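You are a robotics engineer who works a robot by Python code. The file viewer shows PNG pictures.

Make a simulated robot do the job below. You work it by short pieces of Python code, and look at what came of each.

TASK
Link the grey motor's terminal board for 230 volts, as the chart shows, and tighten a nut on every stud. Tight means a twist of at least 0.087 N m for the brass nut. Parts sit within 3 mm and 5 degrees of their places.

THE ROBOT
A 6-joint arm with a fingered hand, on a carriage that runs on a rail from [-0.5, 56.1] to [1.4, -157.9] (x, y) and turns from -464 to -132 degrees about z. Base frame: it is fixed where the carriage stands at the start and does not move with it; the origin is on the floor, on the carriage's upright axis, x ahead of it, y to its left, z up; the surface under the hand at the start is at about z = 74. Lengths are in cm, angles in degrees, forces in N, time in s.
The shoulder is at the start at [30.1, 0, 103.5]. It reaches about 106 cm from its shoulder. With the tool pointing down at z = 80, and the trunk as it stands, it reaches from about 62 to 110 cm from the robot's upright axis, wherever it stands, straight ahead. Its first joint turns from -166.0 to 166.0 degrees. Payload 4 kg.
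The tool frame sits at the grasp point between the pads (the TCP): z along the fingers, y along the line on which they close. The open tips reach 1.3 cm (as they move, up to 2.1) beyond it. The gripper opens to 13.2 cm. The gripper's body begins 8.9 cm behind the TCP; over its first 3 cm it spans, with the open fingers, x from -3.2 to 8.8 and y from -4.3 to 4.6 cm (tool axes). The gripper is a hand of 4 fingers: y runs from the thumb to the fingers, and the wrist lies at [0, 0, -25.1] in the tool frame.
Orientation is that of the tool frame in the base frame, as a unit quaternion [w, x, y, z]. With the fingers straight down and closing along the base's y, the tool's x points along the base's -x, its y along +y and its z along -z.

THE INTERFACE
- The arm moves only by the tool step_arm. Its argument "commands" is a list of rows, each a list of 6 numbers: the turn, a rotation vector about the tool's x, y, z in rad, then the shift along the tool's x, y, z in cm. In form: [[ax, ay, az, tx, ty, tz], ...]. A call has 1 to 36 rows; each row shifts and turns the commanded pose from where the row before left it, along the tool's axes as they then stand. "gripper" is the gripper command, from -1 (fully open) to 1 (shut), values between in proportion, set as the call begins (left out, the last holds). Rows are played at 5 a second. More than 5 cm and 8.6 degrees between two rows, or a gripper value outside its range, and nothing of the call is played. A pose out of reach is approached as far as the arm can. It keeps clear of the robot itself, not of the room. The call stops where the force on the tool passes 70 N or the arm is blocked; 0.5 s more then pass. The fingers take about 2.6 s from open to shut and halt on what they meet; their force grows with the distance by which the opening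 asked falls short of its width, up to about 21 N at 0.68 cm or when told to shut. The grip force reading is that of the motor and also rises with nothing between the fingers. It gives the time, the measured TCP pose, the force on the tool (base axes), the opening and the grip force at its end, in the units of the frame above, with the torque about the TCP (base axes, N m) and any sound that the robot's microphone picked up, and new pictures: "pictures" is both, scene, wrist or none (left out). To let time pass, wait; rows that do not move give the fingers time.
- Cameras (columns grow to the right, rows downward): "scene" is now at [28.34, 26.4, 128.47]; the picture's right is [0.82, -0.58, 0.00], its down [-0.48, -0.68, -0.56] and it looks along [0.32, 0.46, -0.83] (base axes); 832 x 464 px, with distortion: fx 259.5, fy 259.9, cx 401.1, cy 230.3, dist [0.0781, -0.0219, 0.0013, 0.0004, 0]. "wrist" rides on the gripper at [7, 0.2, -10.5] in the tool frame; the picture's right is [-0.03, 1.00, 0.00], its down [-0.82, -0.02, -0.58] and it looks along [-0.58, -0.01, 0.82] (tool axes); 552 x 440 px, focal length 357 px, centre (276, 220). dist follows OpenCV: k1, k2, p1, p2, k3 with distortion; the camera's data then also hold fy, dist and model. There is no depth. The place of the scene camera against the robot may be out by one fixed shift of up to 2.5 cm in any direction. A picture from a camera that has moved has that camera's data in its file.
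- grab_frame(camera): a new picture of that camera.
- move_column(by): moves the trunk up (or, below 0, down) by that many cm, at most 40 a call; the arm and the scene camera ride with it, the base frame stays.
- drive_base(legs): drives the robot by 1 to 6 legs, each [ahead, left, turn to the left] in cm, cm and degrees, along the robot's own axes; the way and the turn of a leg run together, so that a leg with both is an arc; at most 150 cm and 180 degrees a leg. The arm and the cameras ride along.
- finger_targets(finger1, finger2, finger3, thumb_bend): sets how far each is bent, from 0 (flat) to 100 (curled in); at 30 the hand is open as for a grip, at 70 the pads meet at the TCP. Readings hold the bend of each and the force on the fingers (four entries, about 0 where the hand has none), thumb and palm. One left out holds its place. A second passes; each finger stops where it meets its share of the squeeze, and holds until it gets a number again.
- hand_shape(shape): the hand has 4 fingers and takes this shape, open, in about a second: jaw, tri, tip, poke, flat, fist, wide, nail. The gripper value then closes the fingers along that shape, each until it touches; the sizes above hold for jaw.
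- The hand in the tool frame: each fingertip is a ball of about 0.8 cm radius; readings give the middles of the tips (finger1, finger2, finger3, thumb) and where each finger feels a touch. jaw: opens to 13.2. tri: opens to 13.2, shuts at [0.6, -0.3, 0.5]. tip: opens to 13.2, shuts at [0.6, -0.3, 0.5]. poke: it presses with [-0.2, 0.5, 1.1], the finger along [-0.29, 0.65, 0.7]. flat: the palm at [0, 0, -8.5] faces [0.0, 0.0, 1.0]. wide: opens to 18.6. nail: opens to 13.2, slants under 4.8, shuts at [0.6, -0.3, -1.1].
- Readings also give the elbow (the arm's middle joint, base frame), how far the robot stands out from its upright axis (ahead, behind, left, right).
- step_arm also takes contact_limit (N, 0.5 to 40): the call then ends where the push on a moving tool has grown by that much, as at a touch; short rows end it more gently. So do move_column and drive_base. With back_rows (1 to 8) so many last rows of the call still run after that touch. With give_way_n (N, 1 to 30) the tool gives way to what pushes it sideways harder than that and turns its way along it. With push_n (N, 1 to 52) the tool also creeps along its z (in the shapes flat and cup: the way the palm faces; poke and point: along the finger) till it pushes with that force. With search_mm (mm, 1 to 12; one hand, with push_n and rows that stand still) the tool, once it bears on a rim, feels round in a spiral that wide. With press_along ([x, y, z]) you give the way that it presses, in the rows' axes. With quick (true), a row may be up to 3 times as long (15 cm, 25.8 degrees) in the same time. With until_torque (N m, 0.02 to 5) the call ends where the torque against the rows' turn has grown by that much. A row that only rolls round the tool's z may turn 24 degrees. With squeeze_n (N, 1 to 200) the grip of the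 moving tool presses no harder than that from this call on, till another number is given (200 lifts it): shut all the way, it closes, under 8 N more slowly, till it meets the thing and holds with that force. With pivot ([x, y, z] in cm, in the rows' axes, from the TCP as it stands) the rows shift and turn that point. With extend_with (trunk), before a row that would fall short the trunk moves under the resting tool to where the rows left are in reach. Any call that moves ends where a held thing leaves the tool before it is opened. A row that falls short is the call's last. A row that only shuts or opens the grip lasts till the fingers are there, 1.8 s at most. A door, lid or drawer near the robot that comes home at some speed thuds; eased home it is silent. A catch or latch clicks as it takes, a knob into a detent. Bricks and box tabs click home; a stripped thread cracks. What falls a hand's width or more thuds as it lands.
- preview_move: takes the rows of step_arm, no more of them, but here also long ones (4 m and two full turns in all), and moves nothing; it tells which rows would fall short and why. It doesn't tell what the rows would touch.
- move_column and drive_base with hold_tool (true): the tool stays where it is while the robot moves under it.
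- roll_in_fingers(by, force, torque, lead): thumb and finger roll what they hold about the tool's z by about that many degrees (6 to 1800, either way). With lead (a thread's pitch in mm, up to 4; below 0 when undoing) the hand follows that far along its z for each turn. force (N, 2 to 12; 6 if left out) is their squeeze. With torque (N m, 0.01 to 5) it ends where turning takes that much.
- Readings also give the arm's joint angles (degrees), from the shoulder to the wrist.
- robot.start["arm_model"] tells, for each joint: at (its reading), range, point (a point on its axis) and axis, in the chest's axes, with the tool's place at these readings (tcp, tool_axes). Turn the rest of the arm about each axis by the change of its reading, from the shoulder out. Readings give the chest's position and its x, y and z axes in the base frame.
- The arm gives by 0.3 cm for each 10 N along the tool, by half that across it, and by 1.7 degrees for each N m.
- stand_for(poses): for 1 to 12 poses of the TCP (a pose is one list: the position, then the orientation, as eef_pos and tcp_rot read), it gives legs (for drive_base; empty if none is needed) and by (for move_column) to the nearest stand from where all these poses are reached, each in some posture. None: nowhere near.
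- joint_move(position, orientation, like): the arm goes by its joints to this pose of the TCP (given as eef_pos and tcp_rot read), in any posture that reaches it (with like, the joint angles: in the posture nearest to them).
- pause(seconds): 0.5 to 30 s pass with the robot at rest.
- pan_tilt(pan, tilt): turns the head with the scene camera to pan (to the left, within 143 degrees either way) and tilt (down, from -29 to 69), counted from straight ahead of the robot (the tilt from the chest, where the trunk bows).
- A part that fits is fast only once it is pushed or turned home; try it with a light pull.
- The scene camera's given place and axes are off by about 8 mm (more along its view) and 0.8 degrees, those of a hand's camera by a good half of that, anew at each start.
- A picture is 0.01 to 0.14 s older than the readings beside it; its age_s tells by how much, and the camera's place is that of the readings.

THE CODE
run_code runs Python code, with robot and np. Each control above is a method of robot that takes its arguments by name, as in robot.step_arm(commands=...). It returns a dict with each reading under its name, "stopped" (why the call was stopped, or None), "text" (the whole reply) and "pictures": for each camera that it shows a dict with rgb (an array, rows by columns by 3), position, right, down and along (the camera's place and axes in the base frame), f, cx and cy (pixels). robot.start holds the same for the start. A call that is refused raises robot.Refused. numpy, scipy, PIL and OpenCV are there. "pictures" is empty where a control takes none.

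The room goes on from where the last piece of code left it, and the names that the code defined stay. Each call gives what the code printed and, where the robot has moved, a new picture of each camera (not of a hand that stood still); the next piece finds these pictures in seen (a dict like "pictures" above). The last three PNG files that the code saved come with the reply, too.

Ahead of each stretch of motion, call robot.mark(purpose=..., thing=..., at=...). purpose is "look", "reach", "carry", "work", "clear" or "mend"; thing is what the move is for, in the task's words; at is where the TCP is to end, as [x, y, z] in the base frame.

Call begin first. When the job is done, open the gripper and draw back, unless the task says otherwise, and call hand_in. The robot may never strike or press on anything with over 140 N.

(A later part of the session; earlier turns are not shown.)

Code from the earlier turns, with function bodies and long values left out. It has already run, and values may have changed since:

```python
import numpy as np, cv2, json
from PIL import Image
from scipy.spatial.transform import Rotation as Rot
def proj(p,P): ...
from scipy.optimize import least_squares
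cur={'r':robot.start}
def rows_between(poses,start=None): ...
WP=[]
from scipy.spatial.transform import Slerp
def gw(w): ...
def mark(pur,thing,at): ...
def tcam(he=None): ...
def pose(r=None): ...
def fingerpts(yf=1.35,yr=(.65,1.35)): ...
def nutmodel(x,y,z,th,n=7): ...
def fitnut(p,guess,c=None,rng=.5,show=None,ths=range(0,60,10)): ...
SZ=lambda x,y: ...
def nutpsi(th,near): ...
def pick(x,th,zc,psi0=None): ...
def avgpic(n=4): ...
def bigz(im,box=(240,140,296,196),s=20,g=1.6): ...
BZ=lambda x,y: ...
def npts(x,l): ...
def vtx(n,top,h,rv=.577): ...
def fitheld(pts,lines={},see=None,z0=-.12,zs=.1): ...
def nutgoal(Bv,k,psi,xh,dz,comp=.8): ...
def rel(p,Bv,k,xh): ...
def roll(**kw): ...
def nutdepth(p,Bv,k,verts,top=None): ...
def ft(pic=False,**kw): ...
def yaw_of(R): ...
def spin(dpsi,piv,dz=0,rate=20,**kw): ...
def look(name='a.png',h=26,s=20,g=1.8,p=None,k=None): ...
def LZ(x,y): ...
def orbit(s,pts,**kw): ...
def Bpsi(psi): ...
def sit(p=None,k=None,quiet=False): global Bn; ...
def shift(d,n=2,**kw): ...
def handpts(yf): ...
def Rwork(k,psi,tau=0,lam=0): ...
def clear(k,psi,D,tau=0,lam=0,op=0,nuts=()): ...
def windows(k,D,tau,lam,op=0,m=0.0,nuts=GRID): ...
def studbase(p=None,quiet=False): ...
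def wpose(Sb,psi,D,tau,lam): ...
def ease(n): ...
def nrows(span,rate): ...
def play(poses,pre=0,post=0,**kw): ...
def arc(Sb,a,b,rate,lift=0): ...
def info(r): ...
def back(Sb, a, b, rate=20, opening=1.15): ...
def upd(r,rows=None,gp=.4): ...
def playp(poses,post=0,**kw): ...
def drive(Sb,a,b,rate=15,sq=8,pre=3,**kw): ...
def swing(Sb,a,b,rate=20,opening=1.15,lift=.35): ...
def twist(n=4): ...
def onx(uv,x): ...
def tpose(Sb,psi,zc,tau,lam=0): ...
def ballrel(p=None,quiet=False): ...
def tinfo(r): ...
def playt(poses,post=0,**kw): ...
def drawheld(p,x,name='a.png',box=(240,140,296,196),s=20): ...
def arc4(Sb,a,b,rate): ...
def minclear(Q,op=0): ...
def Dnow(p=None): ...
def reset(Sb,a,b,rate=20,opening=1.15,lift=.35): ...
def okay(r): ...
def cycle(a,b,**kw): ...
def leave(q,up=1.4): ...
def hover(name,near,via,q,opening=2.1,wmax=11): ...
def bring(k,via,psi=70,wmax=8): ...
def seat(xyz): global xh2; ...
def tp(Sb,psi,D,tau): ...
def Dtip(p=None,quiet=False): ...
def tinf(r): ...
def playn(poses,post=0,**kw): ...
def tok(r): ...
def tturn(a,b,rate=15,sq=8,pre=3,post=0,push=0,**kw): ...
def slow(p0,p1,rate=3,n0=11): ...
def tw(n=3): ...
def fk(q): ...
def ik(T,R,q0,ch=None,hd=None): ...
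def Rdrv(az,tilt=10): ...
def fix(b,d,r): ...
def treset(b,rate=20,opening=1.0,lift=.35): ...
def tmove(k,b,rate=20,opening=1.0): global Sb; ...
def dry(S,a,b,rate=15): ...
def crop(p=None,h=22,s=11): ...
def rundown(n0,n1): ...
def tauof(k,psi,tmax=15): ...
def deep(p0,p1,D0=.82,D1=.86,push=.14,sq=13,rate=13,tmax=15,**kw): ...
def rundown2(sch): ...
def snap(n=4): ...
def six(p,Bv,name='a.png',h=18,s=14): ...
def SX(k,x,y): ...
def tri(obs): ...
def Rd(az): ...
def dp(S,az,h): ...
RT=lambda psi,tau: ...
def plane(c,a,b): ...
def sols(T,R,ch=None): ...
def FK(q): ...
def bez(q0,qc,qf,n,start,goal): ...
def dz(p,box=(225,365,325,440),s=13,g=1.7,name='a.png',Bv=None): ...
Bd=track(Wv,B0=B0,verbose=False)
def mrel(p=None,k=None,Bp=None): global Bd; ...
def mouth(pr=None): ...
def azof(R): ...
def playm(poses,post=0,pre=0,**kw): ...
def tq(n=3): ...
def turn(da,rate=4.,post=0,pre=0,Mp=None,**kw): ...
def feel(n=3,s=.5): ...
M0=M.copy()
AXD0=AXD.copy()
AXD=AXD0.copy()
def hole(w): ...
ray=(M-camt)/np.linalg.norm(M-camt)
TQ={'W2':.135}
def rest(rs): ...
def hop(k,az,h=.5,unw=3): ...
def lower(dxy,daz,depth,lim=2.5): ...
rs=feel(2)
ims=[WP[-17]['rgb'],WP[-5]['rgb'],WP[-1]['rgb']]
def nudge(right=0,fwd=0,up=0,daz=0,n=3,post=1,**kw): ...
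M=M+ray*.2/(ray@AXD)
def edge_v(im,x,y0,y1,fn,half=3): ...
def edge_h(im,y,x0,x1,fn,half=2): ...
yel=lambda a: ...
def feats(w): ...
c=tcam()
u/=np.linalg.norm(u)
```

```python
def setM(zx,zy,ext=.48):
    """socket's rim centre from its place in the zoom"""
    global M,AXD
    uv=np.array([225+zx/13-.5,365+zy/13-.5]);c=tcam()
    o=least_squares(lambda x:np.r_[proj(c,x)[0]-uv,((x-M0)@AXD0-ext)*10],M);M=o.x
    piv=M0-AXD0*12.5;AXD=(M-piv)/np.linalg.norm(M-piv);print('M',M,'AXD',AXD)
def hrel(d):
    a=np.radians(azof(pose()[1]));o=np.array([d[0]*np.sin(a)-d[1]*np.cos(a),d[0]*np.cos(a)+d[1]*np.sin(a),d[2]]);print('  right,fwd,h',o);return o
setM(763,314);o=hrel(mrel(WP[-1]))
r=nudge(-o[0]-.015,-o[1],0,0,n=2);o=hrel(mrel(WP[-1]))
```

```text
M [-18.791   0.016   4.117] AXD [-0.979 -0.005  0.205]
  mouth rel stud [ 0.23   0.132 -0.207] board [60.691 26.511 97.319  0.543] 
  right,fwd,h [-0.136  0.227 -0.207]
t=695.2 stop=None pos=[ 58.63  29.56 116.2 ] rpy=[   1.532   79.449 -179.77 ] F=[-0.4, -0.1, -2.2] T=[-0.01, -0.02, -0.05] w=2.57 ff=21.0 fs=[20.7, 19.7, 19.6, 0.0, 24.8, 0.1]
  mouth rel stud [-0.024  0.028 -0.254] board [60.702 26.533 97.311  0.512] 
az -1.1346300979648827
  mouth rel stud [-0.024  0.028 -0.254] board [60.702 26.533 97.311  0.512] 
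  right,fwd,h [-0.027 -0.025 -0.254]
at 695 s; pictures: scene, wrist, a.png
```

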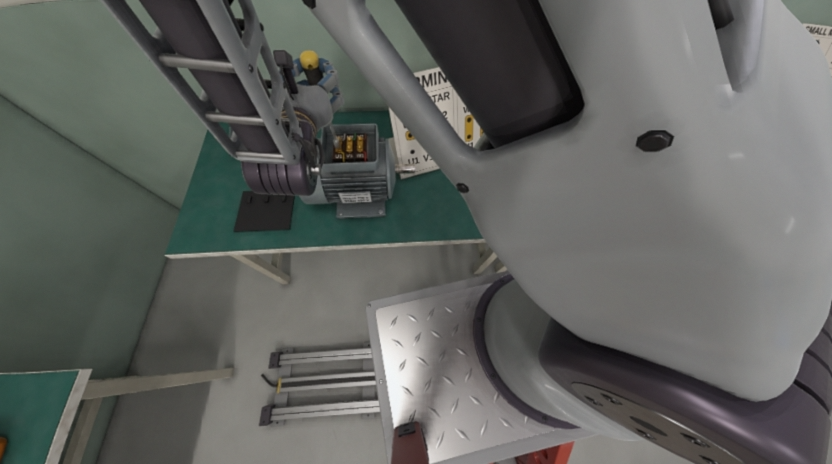

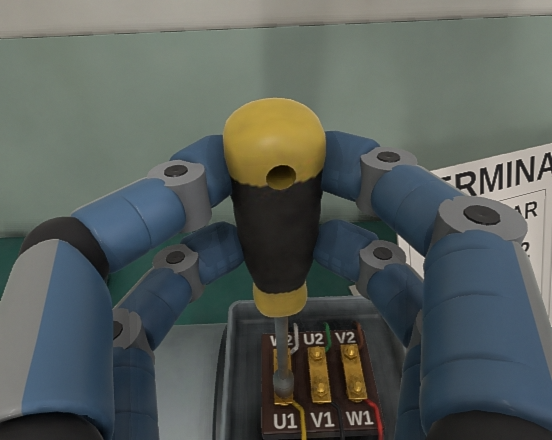

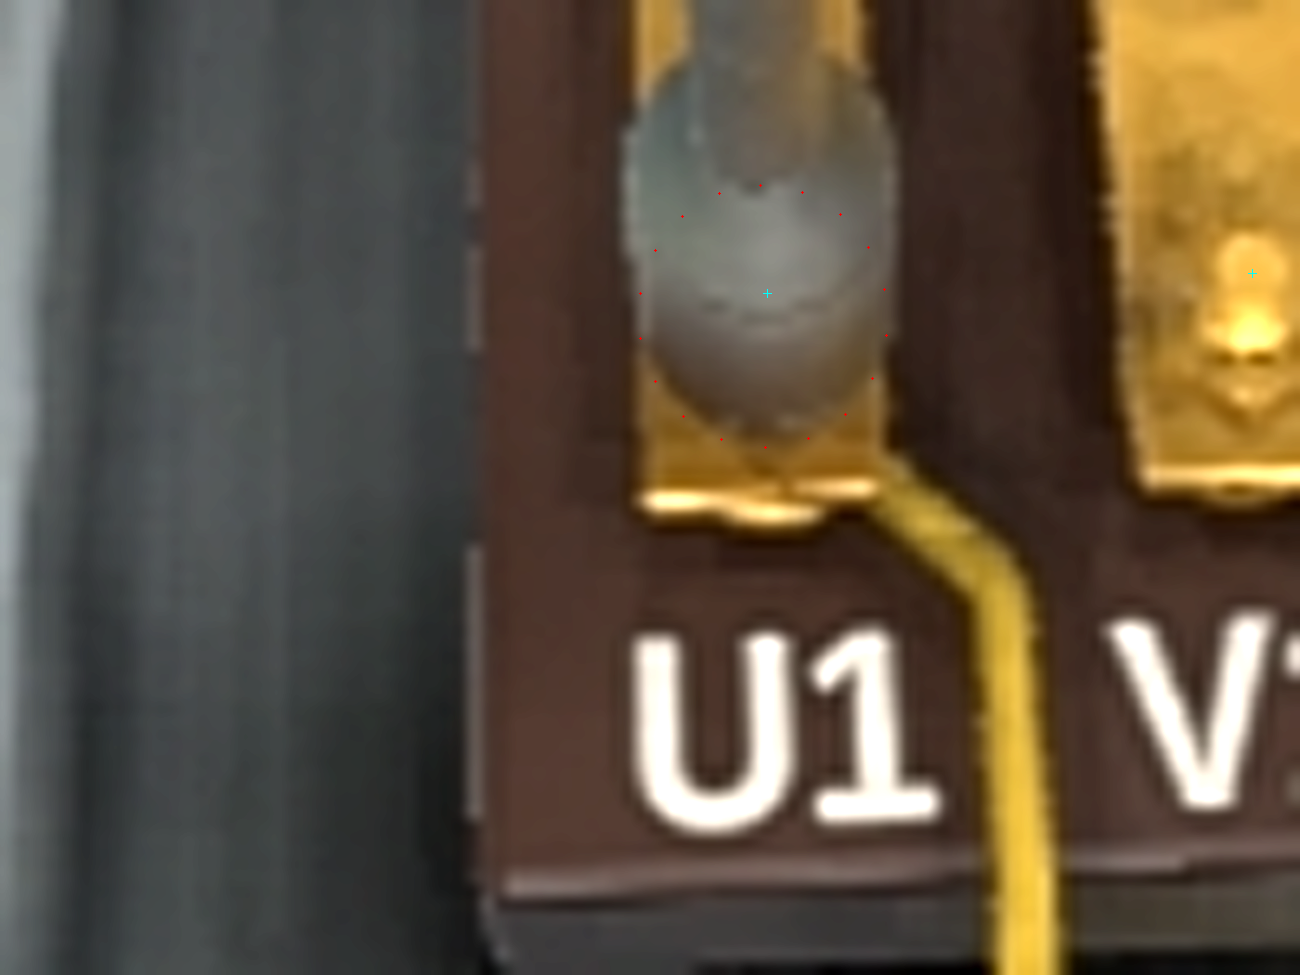

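```python
def down(depth,lim=2.5,s=.13):
    p,R=pose();ds=list(np.arange(s,depth-.03,s))+[depth]
    mark('work',f"nut driver onto the nut on {cur['stud']}",p+[0,0,-depth])
    r=play([(p+[0,0,-d],R) for d in ds],contact_limit=lim);w=snap(4);o=hrel(mrel(w));dz(w,Bv=Bd);print('az',azof(pose()[1]));return r
r=down(.85)
```

```text
t=697.3 stop=stopped in row 7: the force on the tool changed by as much as was asked; the commanded pose now lies on the row's line, as far along as the tool got pos=[ 58.79  29.46 115.61] rpy=[  0.97   79.45  179.912] F=[0.1, -0.1, 0.8] T=[0.05, 0.0, 0.02] w=2.57 ff=20.6 fs=[22.0, 19.8, 19.7, 0.0, 25.5, 0.0]
  mouth rel stud [-0.032 -0.02  -0.903] board [60.852 26.606 97.288  0.496] 
  right,fwd,h [ 0.021 -0.031 -0.903]
az -1.0746603130715364
at 697 s; pictures: scene, wrist, a.png
```

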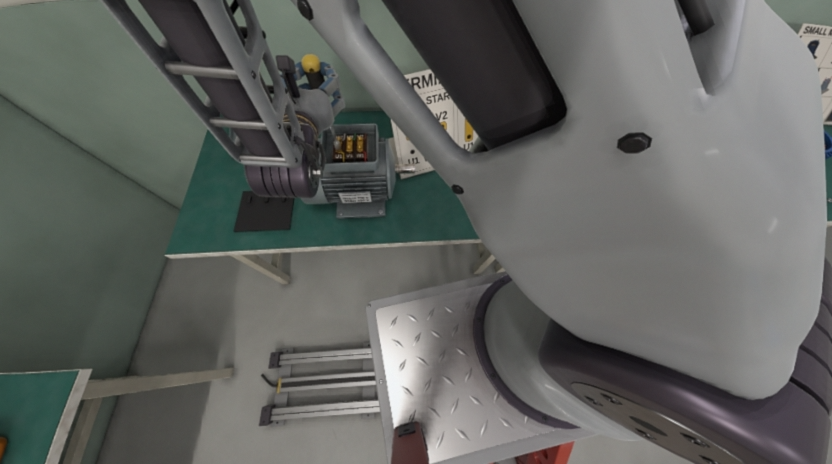

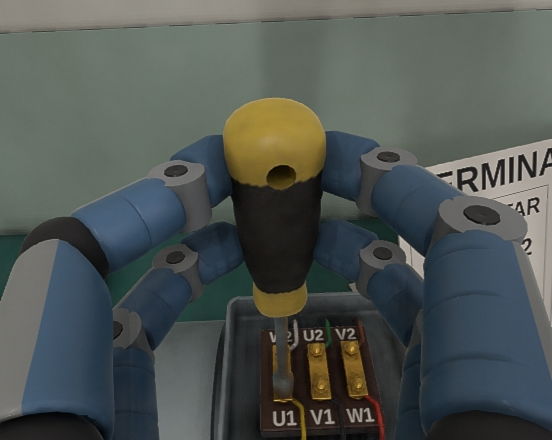

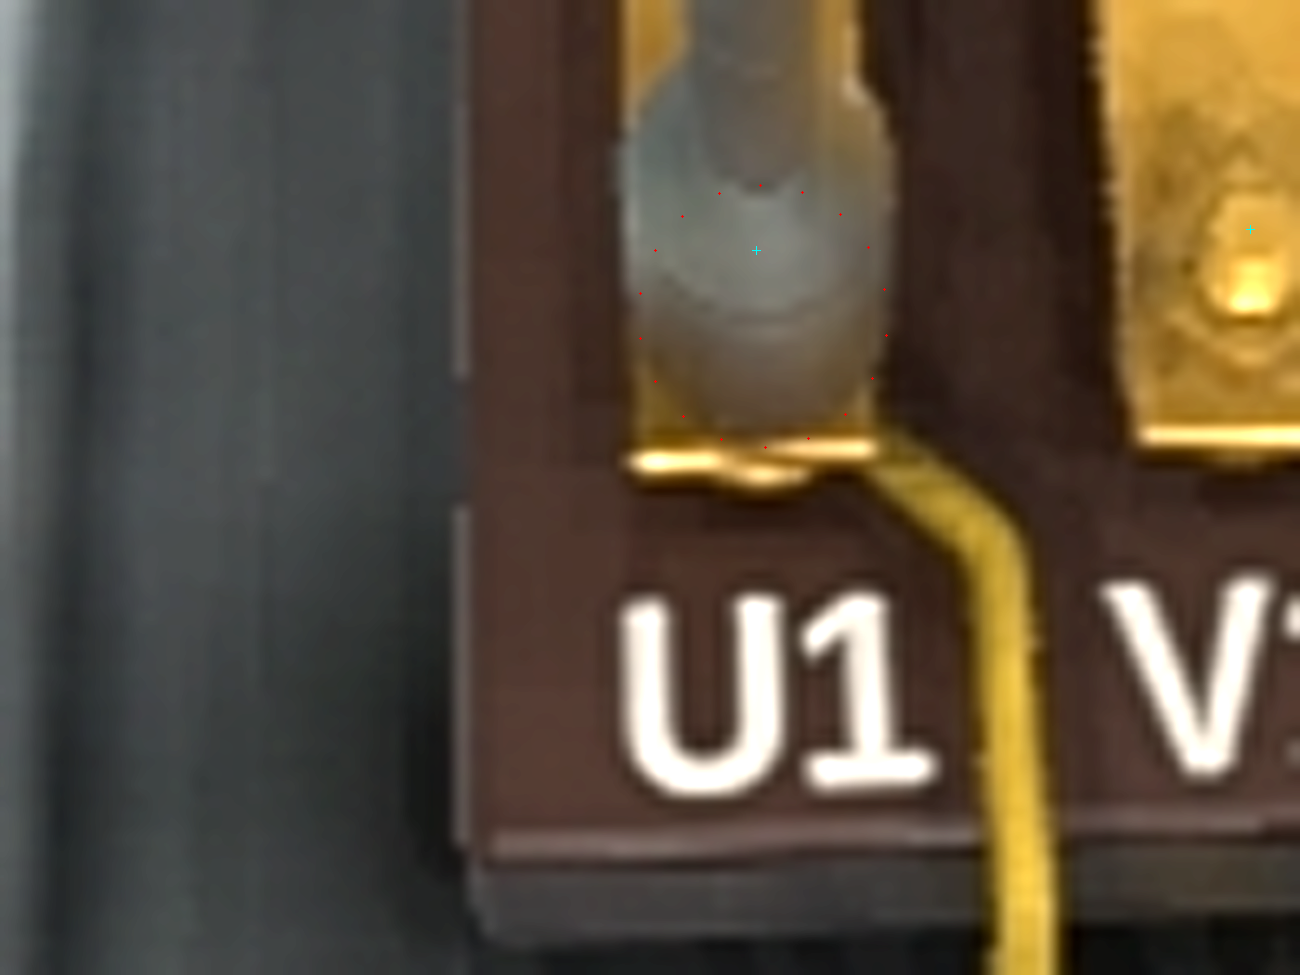

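```python
def tighten(da,rate=3.,ut=.17,fin=6):
    k=cur['stud'];p,R=pose();m=mouth();Rn=Rot.from_euler('z',da/2,degrees=True)*R
    mark('work',f'tighten the nut on {k} with the nut driver',m-Rn.apply(M))
    r=turn(da,rate=rate,until_torque=ut)
    if r['stopped'] is None:
        w=snap(3);hrel(mrel(w));dz(w,Bv=Bd);return None
    return steady(fin)
def steady(fin):
    r=turn(-fin,rate=2.);rs=feel(3);T=np.mean([x['wrist_torque'][2] for x in rs+[r]]);TQ[cur['stud']]=round(float(T),3);print('twist',TQ)
    w=snap(3);hrel(mrel(w));dz(w,Bv=Bd);return T
T=tighten(-52)
```

```text
t=699.2 stop=stopped in row 6: the torque grew by the amount asked; the commanded pose is now the measured one pos=[ 58.72  29.48 115.71] rpy=[  1.392  79.252 169.08 ] F=[0.0, 0.5, 0.2] T=[0.05, 0.04, 0.07] w=2.55 ff=21.5 fs=[22.6, 17.7, 19.7, 0.0, 25.3, 0.0]
  az -12.3 mouth [59.227 29.264 96.482] mean None
t=700.3 stop=None pos=[ 58.77  29.43 115.6 ] rpy=[  1.47   79.192 163.   ] F=[-0.5, 0.1, 0.7] T=[0.06, 0.0, 0.17] w=2.55 ff=20.9 fs=[22.8, 17.5, 19.9, 0.0, 25.9, 0.0]
  az -18.5 mouth [59.23  29.162 96.371] mean None
F [-0.173  0.693  0.033] T [0.087 0.01  0.163] Tz [0.17 0.16 0.16] P [ 58.77   29.413 115.6  ] tips [[1.75, 1.79, 0.42], [-1.87, 2.22, 0.45], [-1.84, -1.89, 0.38], [1.9, -1.56, 0.25]] touch [[1.74, 1.59, 0.38], [-1.79, 1.69, 0.64], [-1.77, -1.44, 0.56], [1.73, -1.27, 0.4]]
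twist {'W2': 0.135, 'U1': 0.165}
  mouth rel stud [-0.034 -0.065 -0.914] board [60.684 26.54  97.399  0.462] 
  right,fwd,h [ 0.072 -0.012 -0.914]
at 702 s; pictures: scene, wrist, a.png
```

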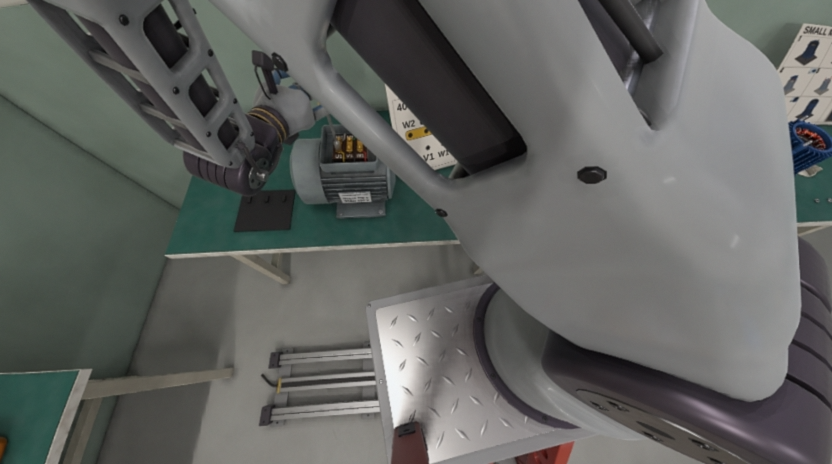

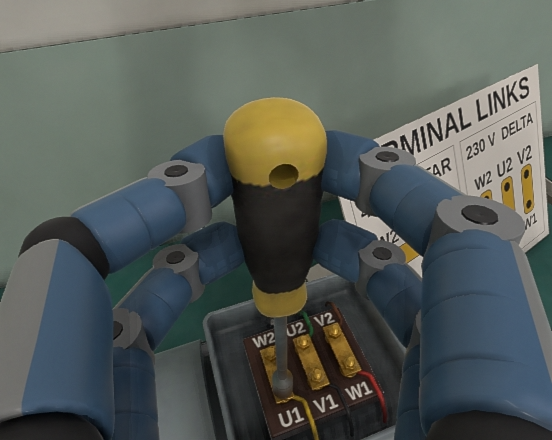

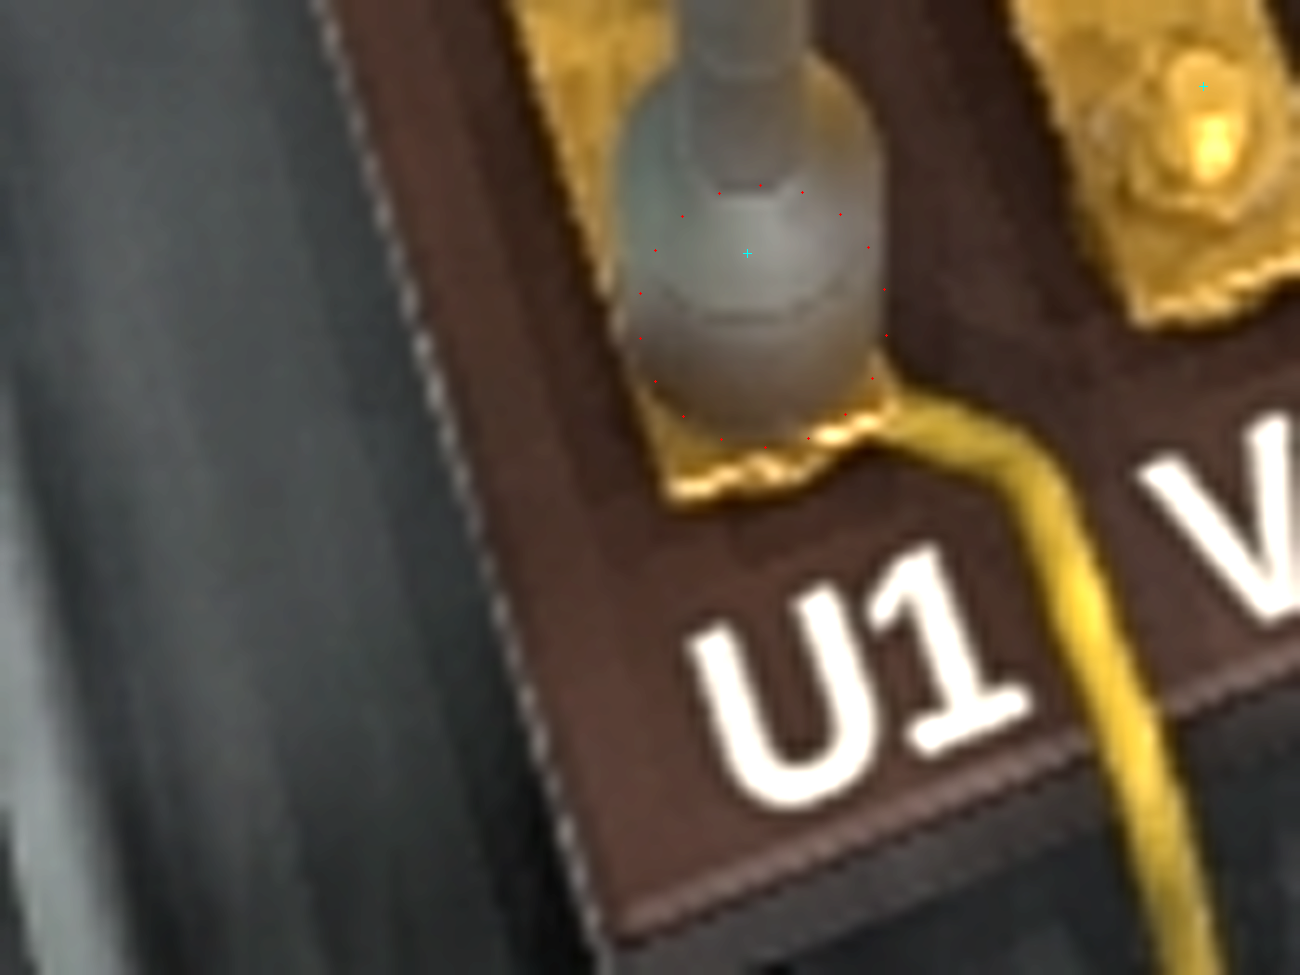

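```python
d=hop('V1',48.5,h=.35,unw=4);o=hrel(d)
```

```text
mouth rel stud [-0.034 -0.065 -0.914] board [60.684 26.54  97.399  0.462] 
t=705.2 stop=None pos=[ 59.13  26.48 116.79] rpy=[   1.651   78.203 -130.284] F=[-0.8, -0.3, -0.5] T=[-0.06, 0.05, -0.02] w=2.54 ff=21.3 fs=[23.0, 17.9, 18.5, 0.1, 25.2, 0.0]
  mouth rel stud [-0.026  0.055  0.322] board [60.735 26.494 97.349  0.654] 
hole (array([284.431, 176.007]), np.int32(800)) az 48.359140033858424
  right,fwd,h [-0.056  0.024  0.322]
at 705 s; pictures: scene, wrist, a.png
```

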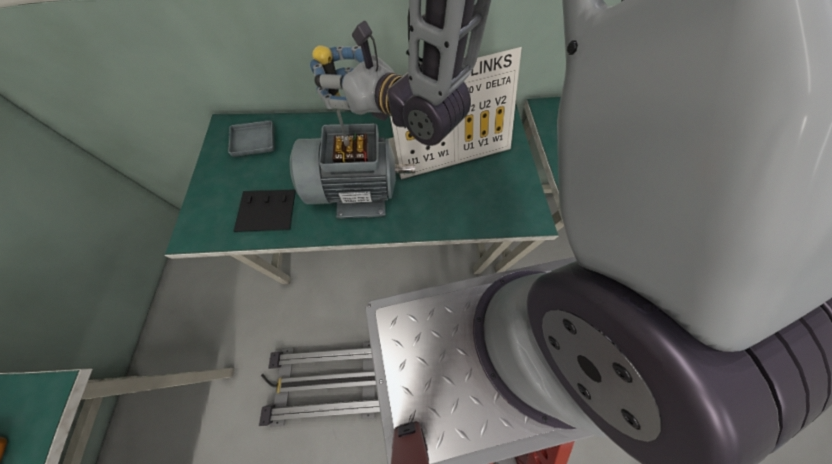

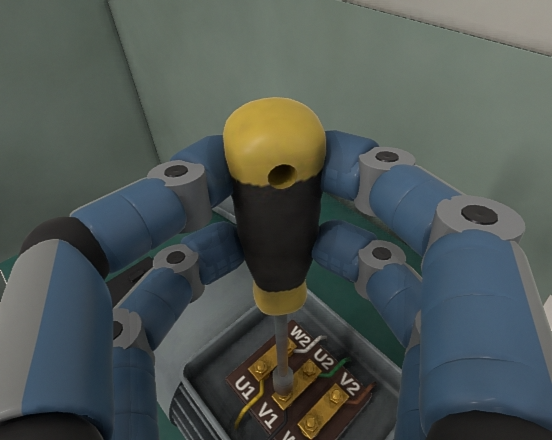

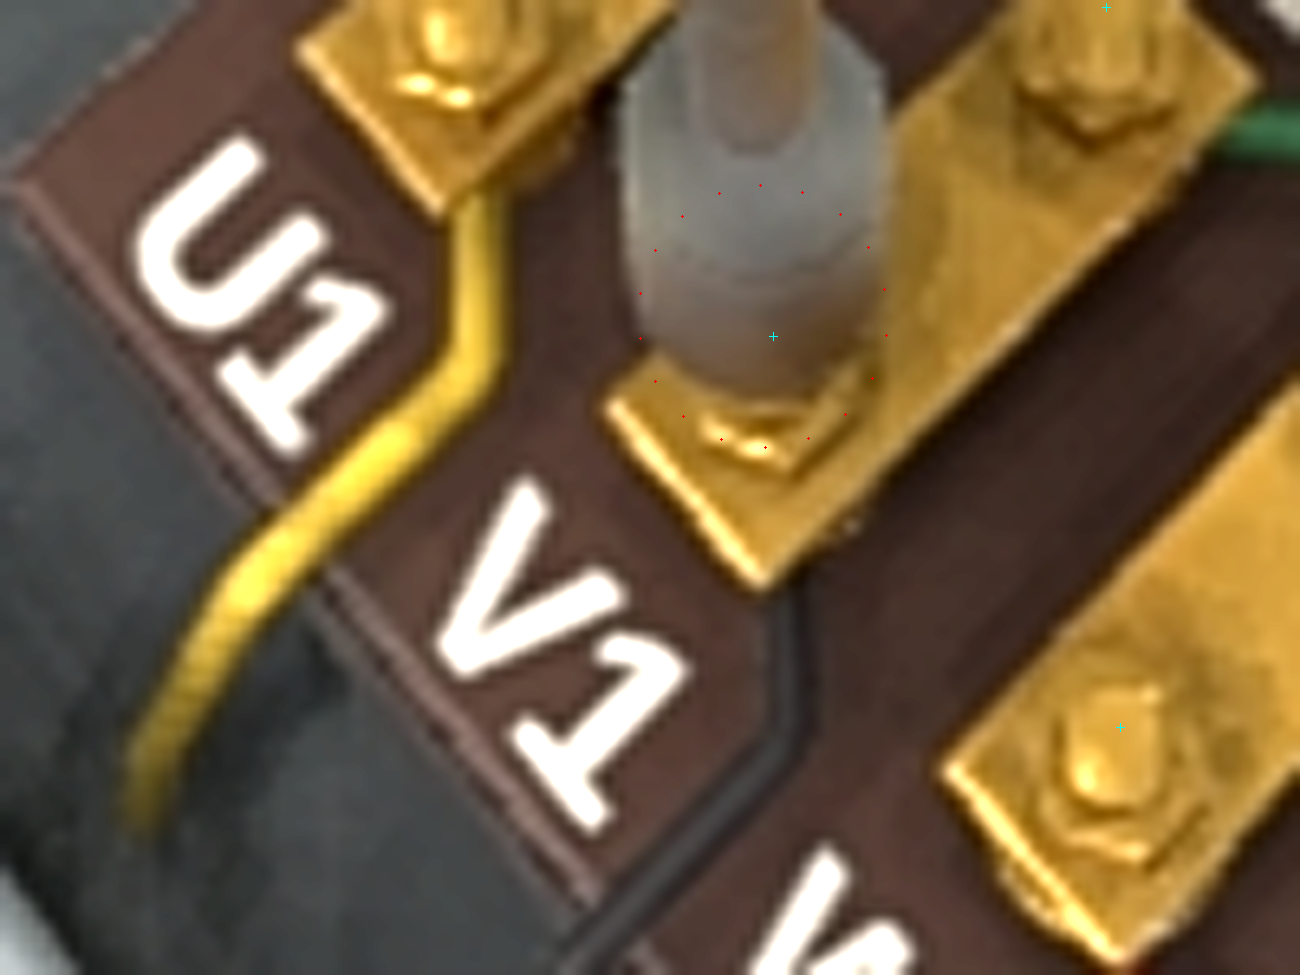

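```python
r=cur['r'];print(r['fingertips'],r['touch'],r['bend'],r['finger forces'])
print(feats(WP[-1]).round(1))
setM(757,277)
for x in (1.75,-1.8):print('axis at',x,M+AXD*((x-M[0])/AXD[0]))
o=hrel(mrel(WP[-1]));dz(WP[-1],Bv=Bd)
ims=[WP[-32]['rgb'],WP[-1]['rgb']]
Image.fromarray(np.hstack([bigz(i,(160,80,400,330),3,1.6) for i in ims])).save('b.png')
s=robot.grab_frame(camera='scene')['pictures']['scene']['rgb'];Image.fromarray(bigz(s,(290,20,410,160),7,1.3)).save('c.png')
```

```text
[[1.77, 1.7, 0.37], [-1.81, 2.09, 0.45], [-1.79, -1.93, 0.46], [1.9, -1.56, 0.25]] [[1.73, 1.55, 0.56], [-1.78, 1.73, 0.62], [-1.78, -1.41, 0.49], [1.75, -1.28, 0.46]] [65.0, 62.0, 64.0, 63.0] [23.0, 17.9, 18.5, 0.1, 25.2, 0.0]
[ 97.3 223.7 322.5 183.5 290.7 313.5 253.9 305.7]
M [-18.753  -0.015   4.321] AXD [-0.975 -0.008  0.22 ]
axis at 1.75 [ 1.75   0.145 -0.306]
axis at -1.8 [-1.8    0.117  0.495]
  mouth rel stud [0.088 0.231 0.316] board [60.735 26.494 97.349  0.654] 
  right,fwd,h [-0.087  0.231  0.316]
at 705 s; pictures: a.png, b.png, c.png
```

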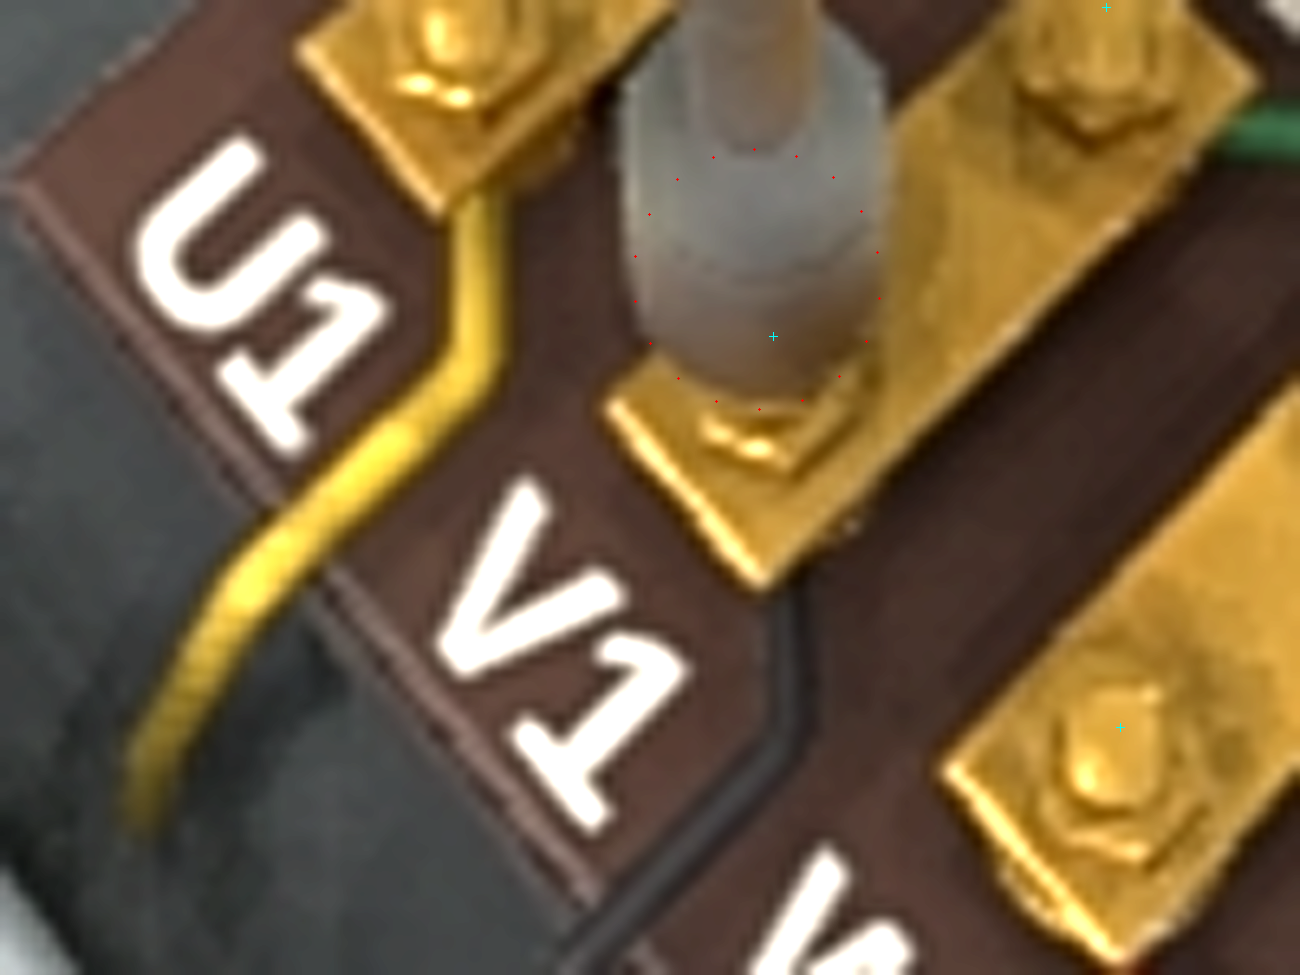

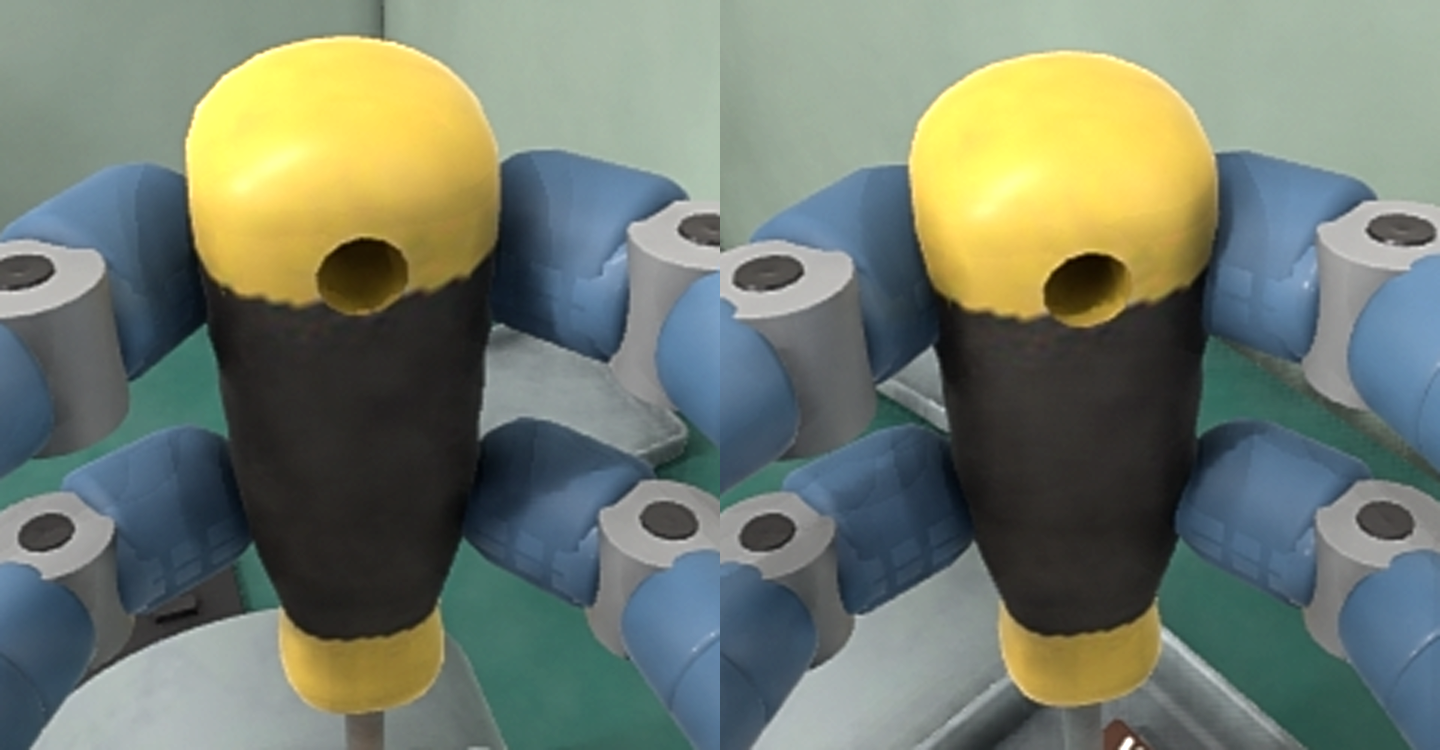

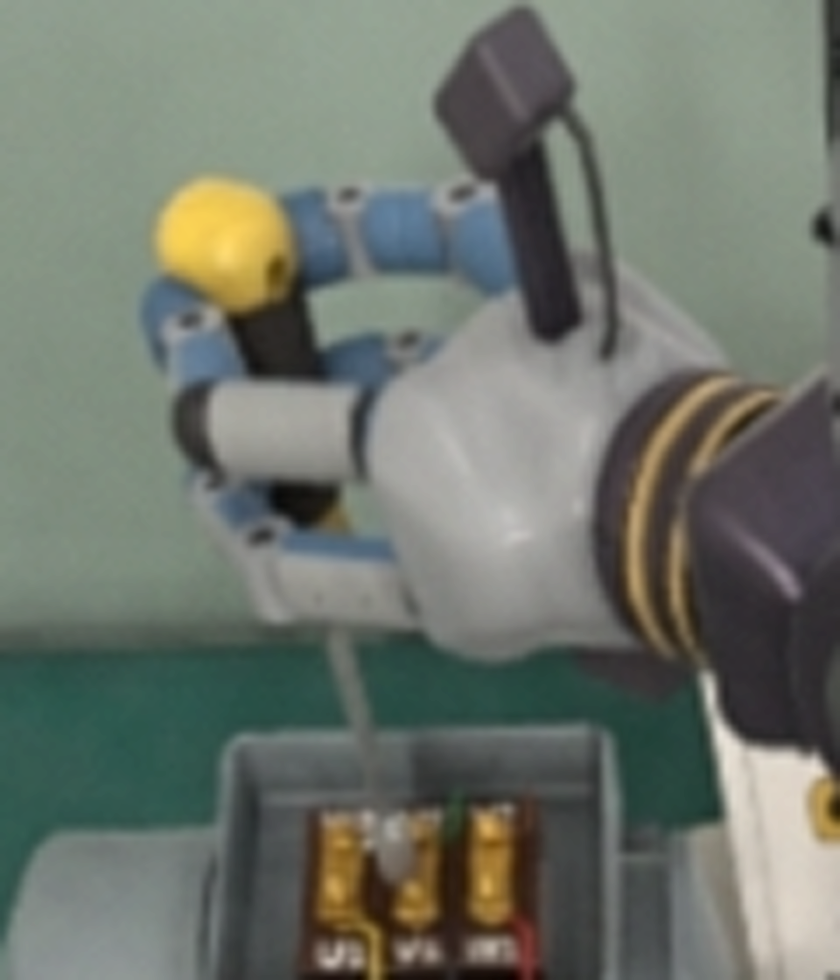

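```python
def settle(h=-.25,az=None,bias=(-.01,0)):
    d=mrel(WP[-1]);p,R=pose();m=mouth();az=azof(R) if az is None else az;a=np.radians(az)
    S=m-d+bias[0]*np.array([np.sin(a),-np.cos(a),0])+bias[1]*np.array([np.cos(a),np.sin(a),0])
    R1=Rd(az);R1=Rot.from_euler('z',az-azof(R1),degrees=True)*R1;sl=Slerp([0,1],Rot.concatenate([R,R1]));ps=[];h0=d[2]
    for u,v in ((.55,.1),(1,.35),(1,.7),(1,1)):
        Rn=sl(u);mm=m+(np.r_[S[:2],m[2]]-m)*u+[0,0,(h-h0)*v];ps.append((mm-Rn.apply(M),Rn))
    mark('work',f"nut driver onto the nut on {cur['stud']}",ps[-1][0])
    r=play(ps,post=1);w=snap(5);o=hrel(mrel(w));dz(w,Bv=Bd);print('az',azof(pose()[1]));return o
o=settle(-.22)
```

```text
mouth rel stud [0.088 0.231 0.316] board [60.735 26.494 97.349  0.654] 
t=706.4 stop=None pos=[ 59.11  26.66 116.4 ] rpy=[   2.917   77.252 -129.134] F=[-0.4, 0.1, -0.8] T=[-0.03, 0.0, 0.0] w=2.5 ff=21.0 fs=[24.0, 17.9, 19.3, 0.1, 22.8, 0.0]
  mouth rel stud [ 0.026 -0.012 -0.156] board [60.687 26.561 97.297  0.586] 
  right,fwd,h [ 0.027  0.008 -0.156]
az 48.26256729539872
at 706 s; pictures: scene, wrist, a.png
```

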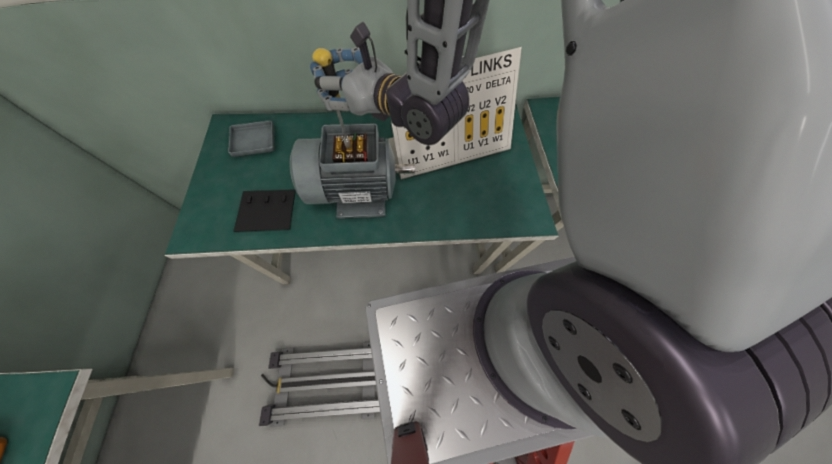

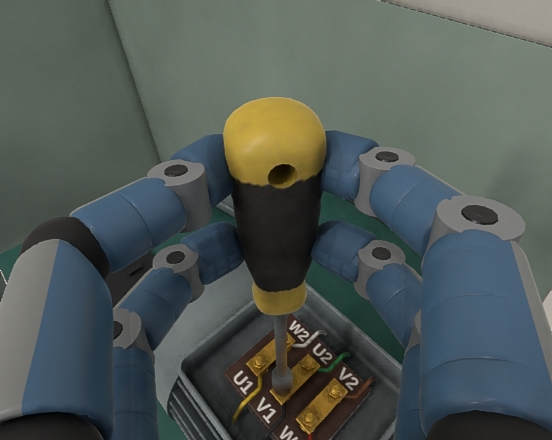

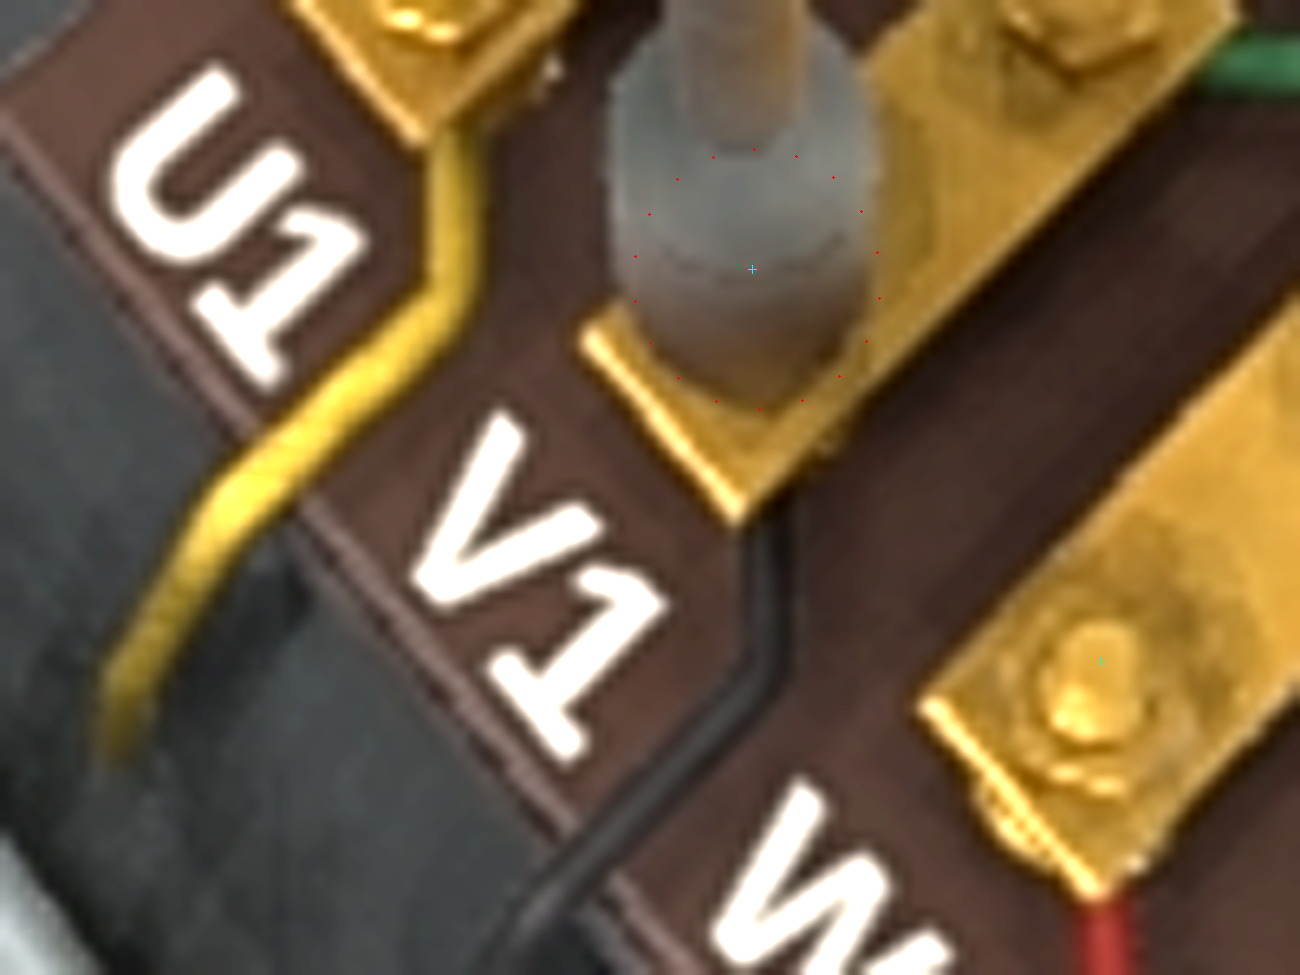

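```python
setM(745,273);r=down(.92)
```

```text
M [-18.749  -0.085   4.344] AXD [-0.975 -0.013  0.222]
t=708.5 stop=stopped in row 7: the force on the tool changed by as much as was asked; the commanded pose now lies on the row's line, as far along as the tool got pos=[ 59.2   26.54 115.66] rpy=[   3.28    77.29  -128.513] F=[-0.3, -0.8, 0.7] T=[-0.05, 0.0, -0.03] w=2.49 ff=20.9 fs=[24.7, 18.3, 19.3, 0.0, 22.5, 0.0]
  mouth rel stud [ 0.03   0.036 -0.899] board [60.766 26.502 97.317  0.547] 
  right,fwd,h [-0.001  0.047 -0.899]
az 48.12421428637941
at 708 s; pictures: scene, wrist, a.png
```

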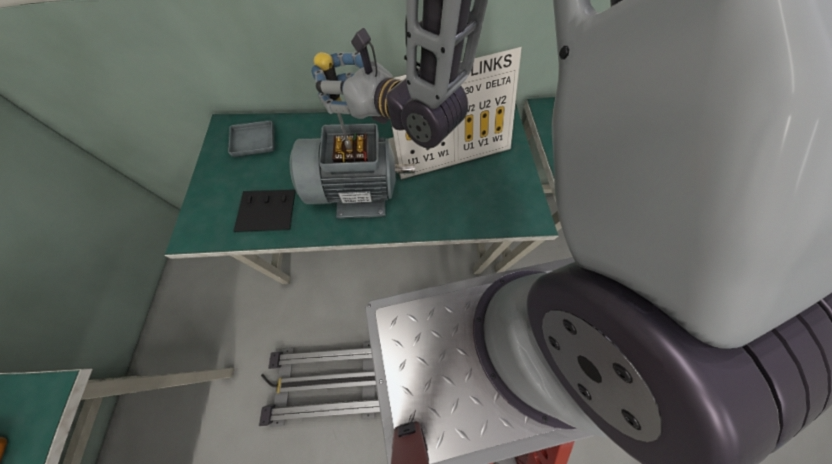

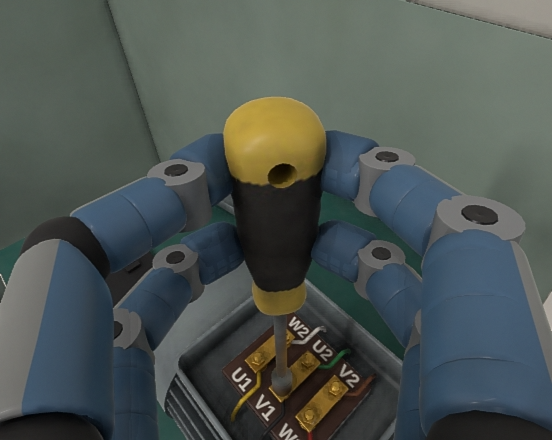

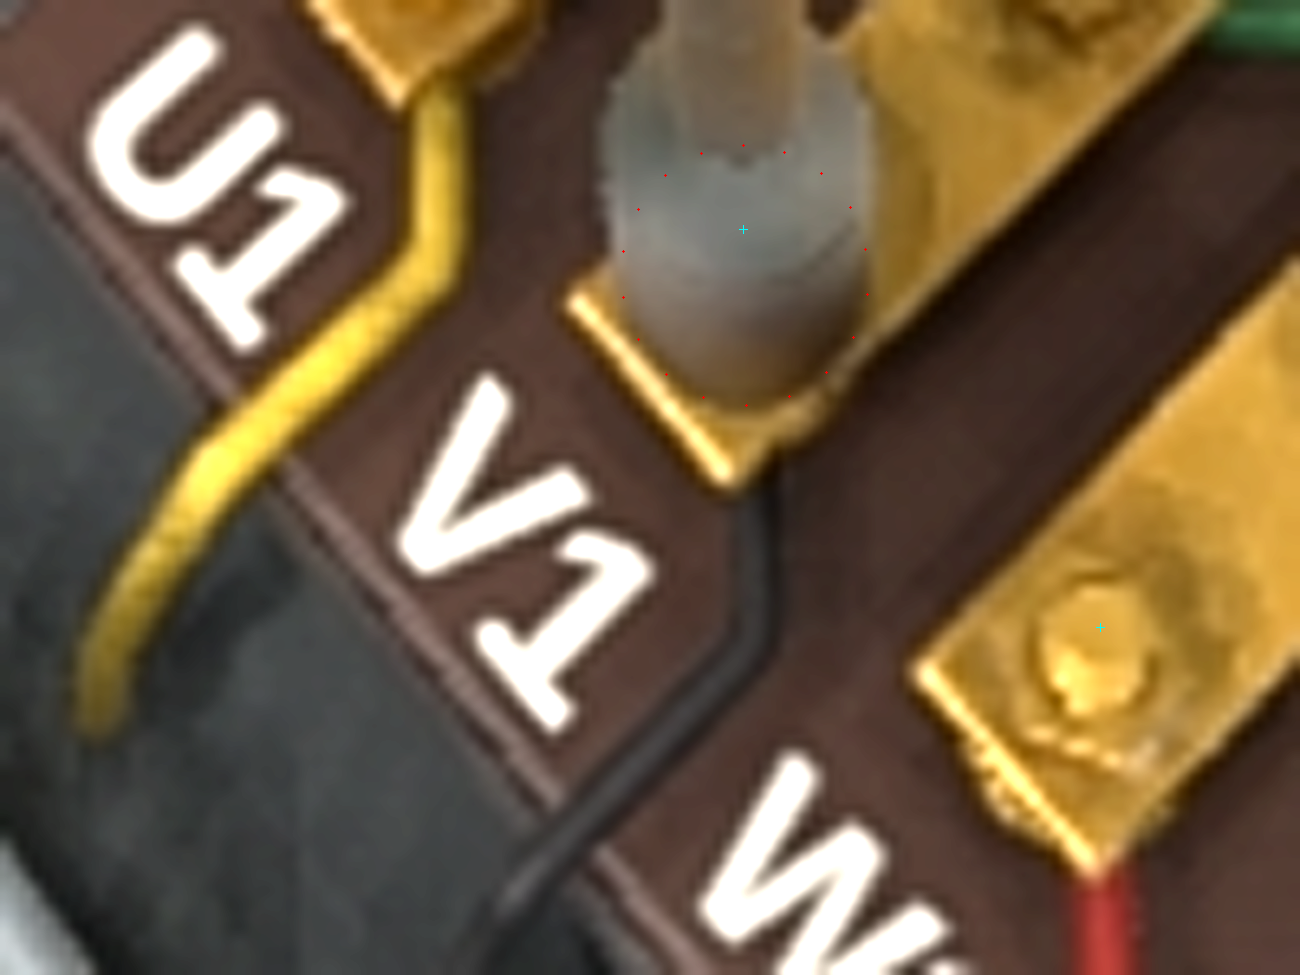

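```python
def chk(da):
    p,R=pose();m=mouth();ps=[]
    for u in np.linspace(0,1,21)[1:]:
        Rn=Rot.from_euler('z',da*u,degrees=True)*R;ps.append((m-Rn.apply(M),Rn))
    t=robot.preview_move(commands=rows_between(ps))['text'];assert 'every row' in t,t
chk(-110)
T=tighten(-100,rate=3.1)
```

```text
t=715.2 stop=stopped in row 18: the torque grew by the amount asked; the commanded pose is now the measured one pos=[ 59.21  26.5  115.68] rpy=[  0.493  77.25  178.047] F=[0.3, 2.4, 0.1] T=[0.15, 0.02, 0.04] w=2.52 ff=21.8 fs=[24.8, 17.8, 20.4, 0.0, 26.9, 0.1]
  az -2.5 mouth [59.311 26.544 96.435] mean None
t=716.6 stop=None pos=[ 59.24  26.72 115.68] rpy=[  2.485  77.08  173.913] F=[-0.9, 1.0, -0.5] T=[0.14, 0.03, 0.12] w=2.52 ff=20.5 fs=[24.7, 18.2, 20.3, 0.1, 27.2, 0.0]
  az -8.6 mouth [59.27  26.613 96.435] mean None
F [-0.573  0.603 -0.55 ] T [0.11  0.027 0.133] Tz [0.17 0.12 0.11] P [ 59.213  26.723 115.68 ] tips [[1.76, 1.77, 0.33], [-1.81, 2.09, 0.45], [-1.79, -1.88, 0.32], [1.91, -1.48, 0.34]] touch [[1.7, 1.53, 0.51], [-1.84, 1.69, 0.62], [-1.77, -1.52, 0.52], [1.64, -1.31, 0.39]]
twist {'W2': 0.135, 'U1': 0.165, 'V1': 0.13}
  mouth rel stud [-0.013  0.046 -0.866] board [60.723 26.507 97.306  0.336] 
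  right,fwd,h [-0.043 -0.019 -0.866]
at 718 s; pictures: scene, wrist, a.png
```

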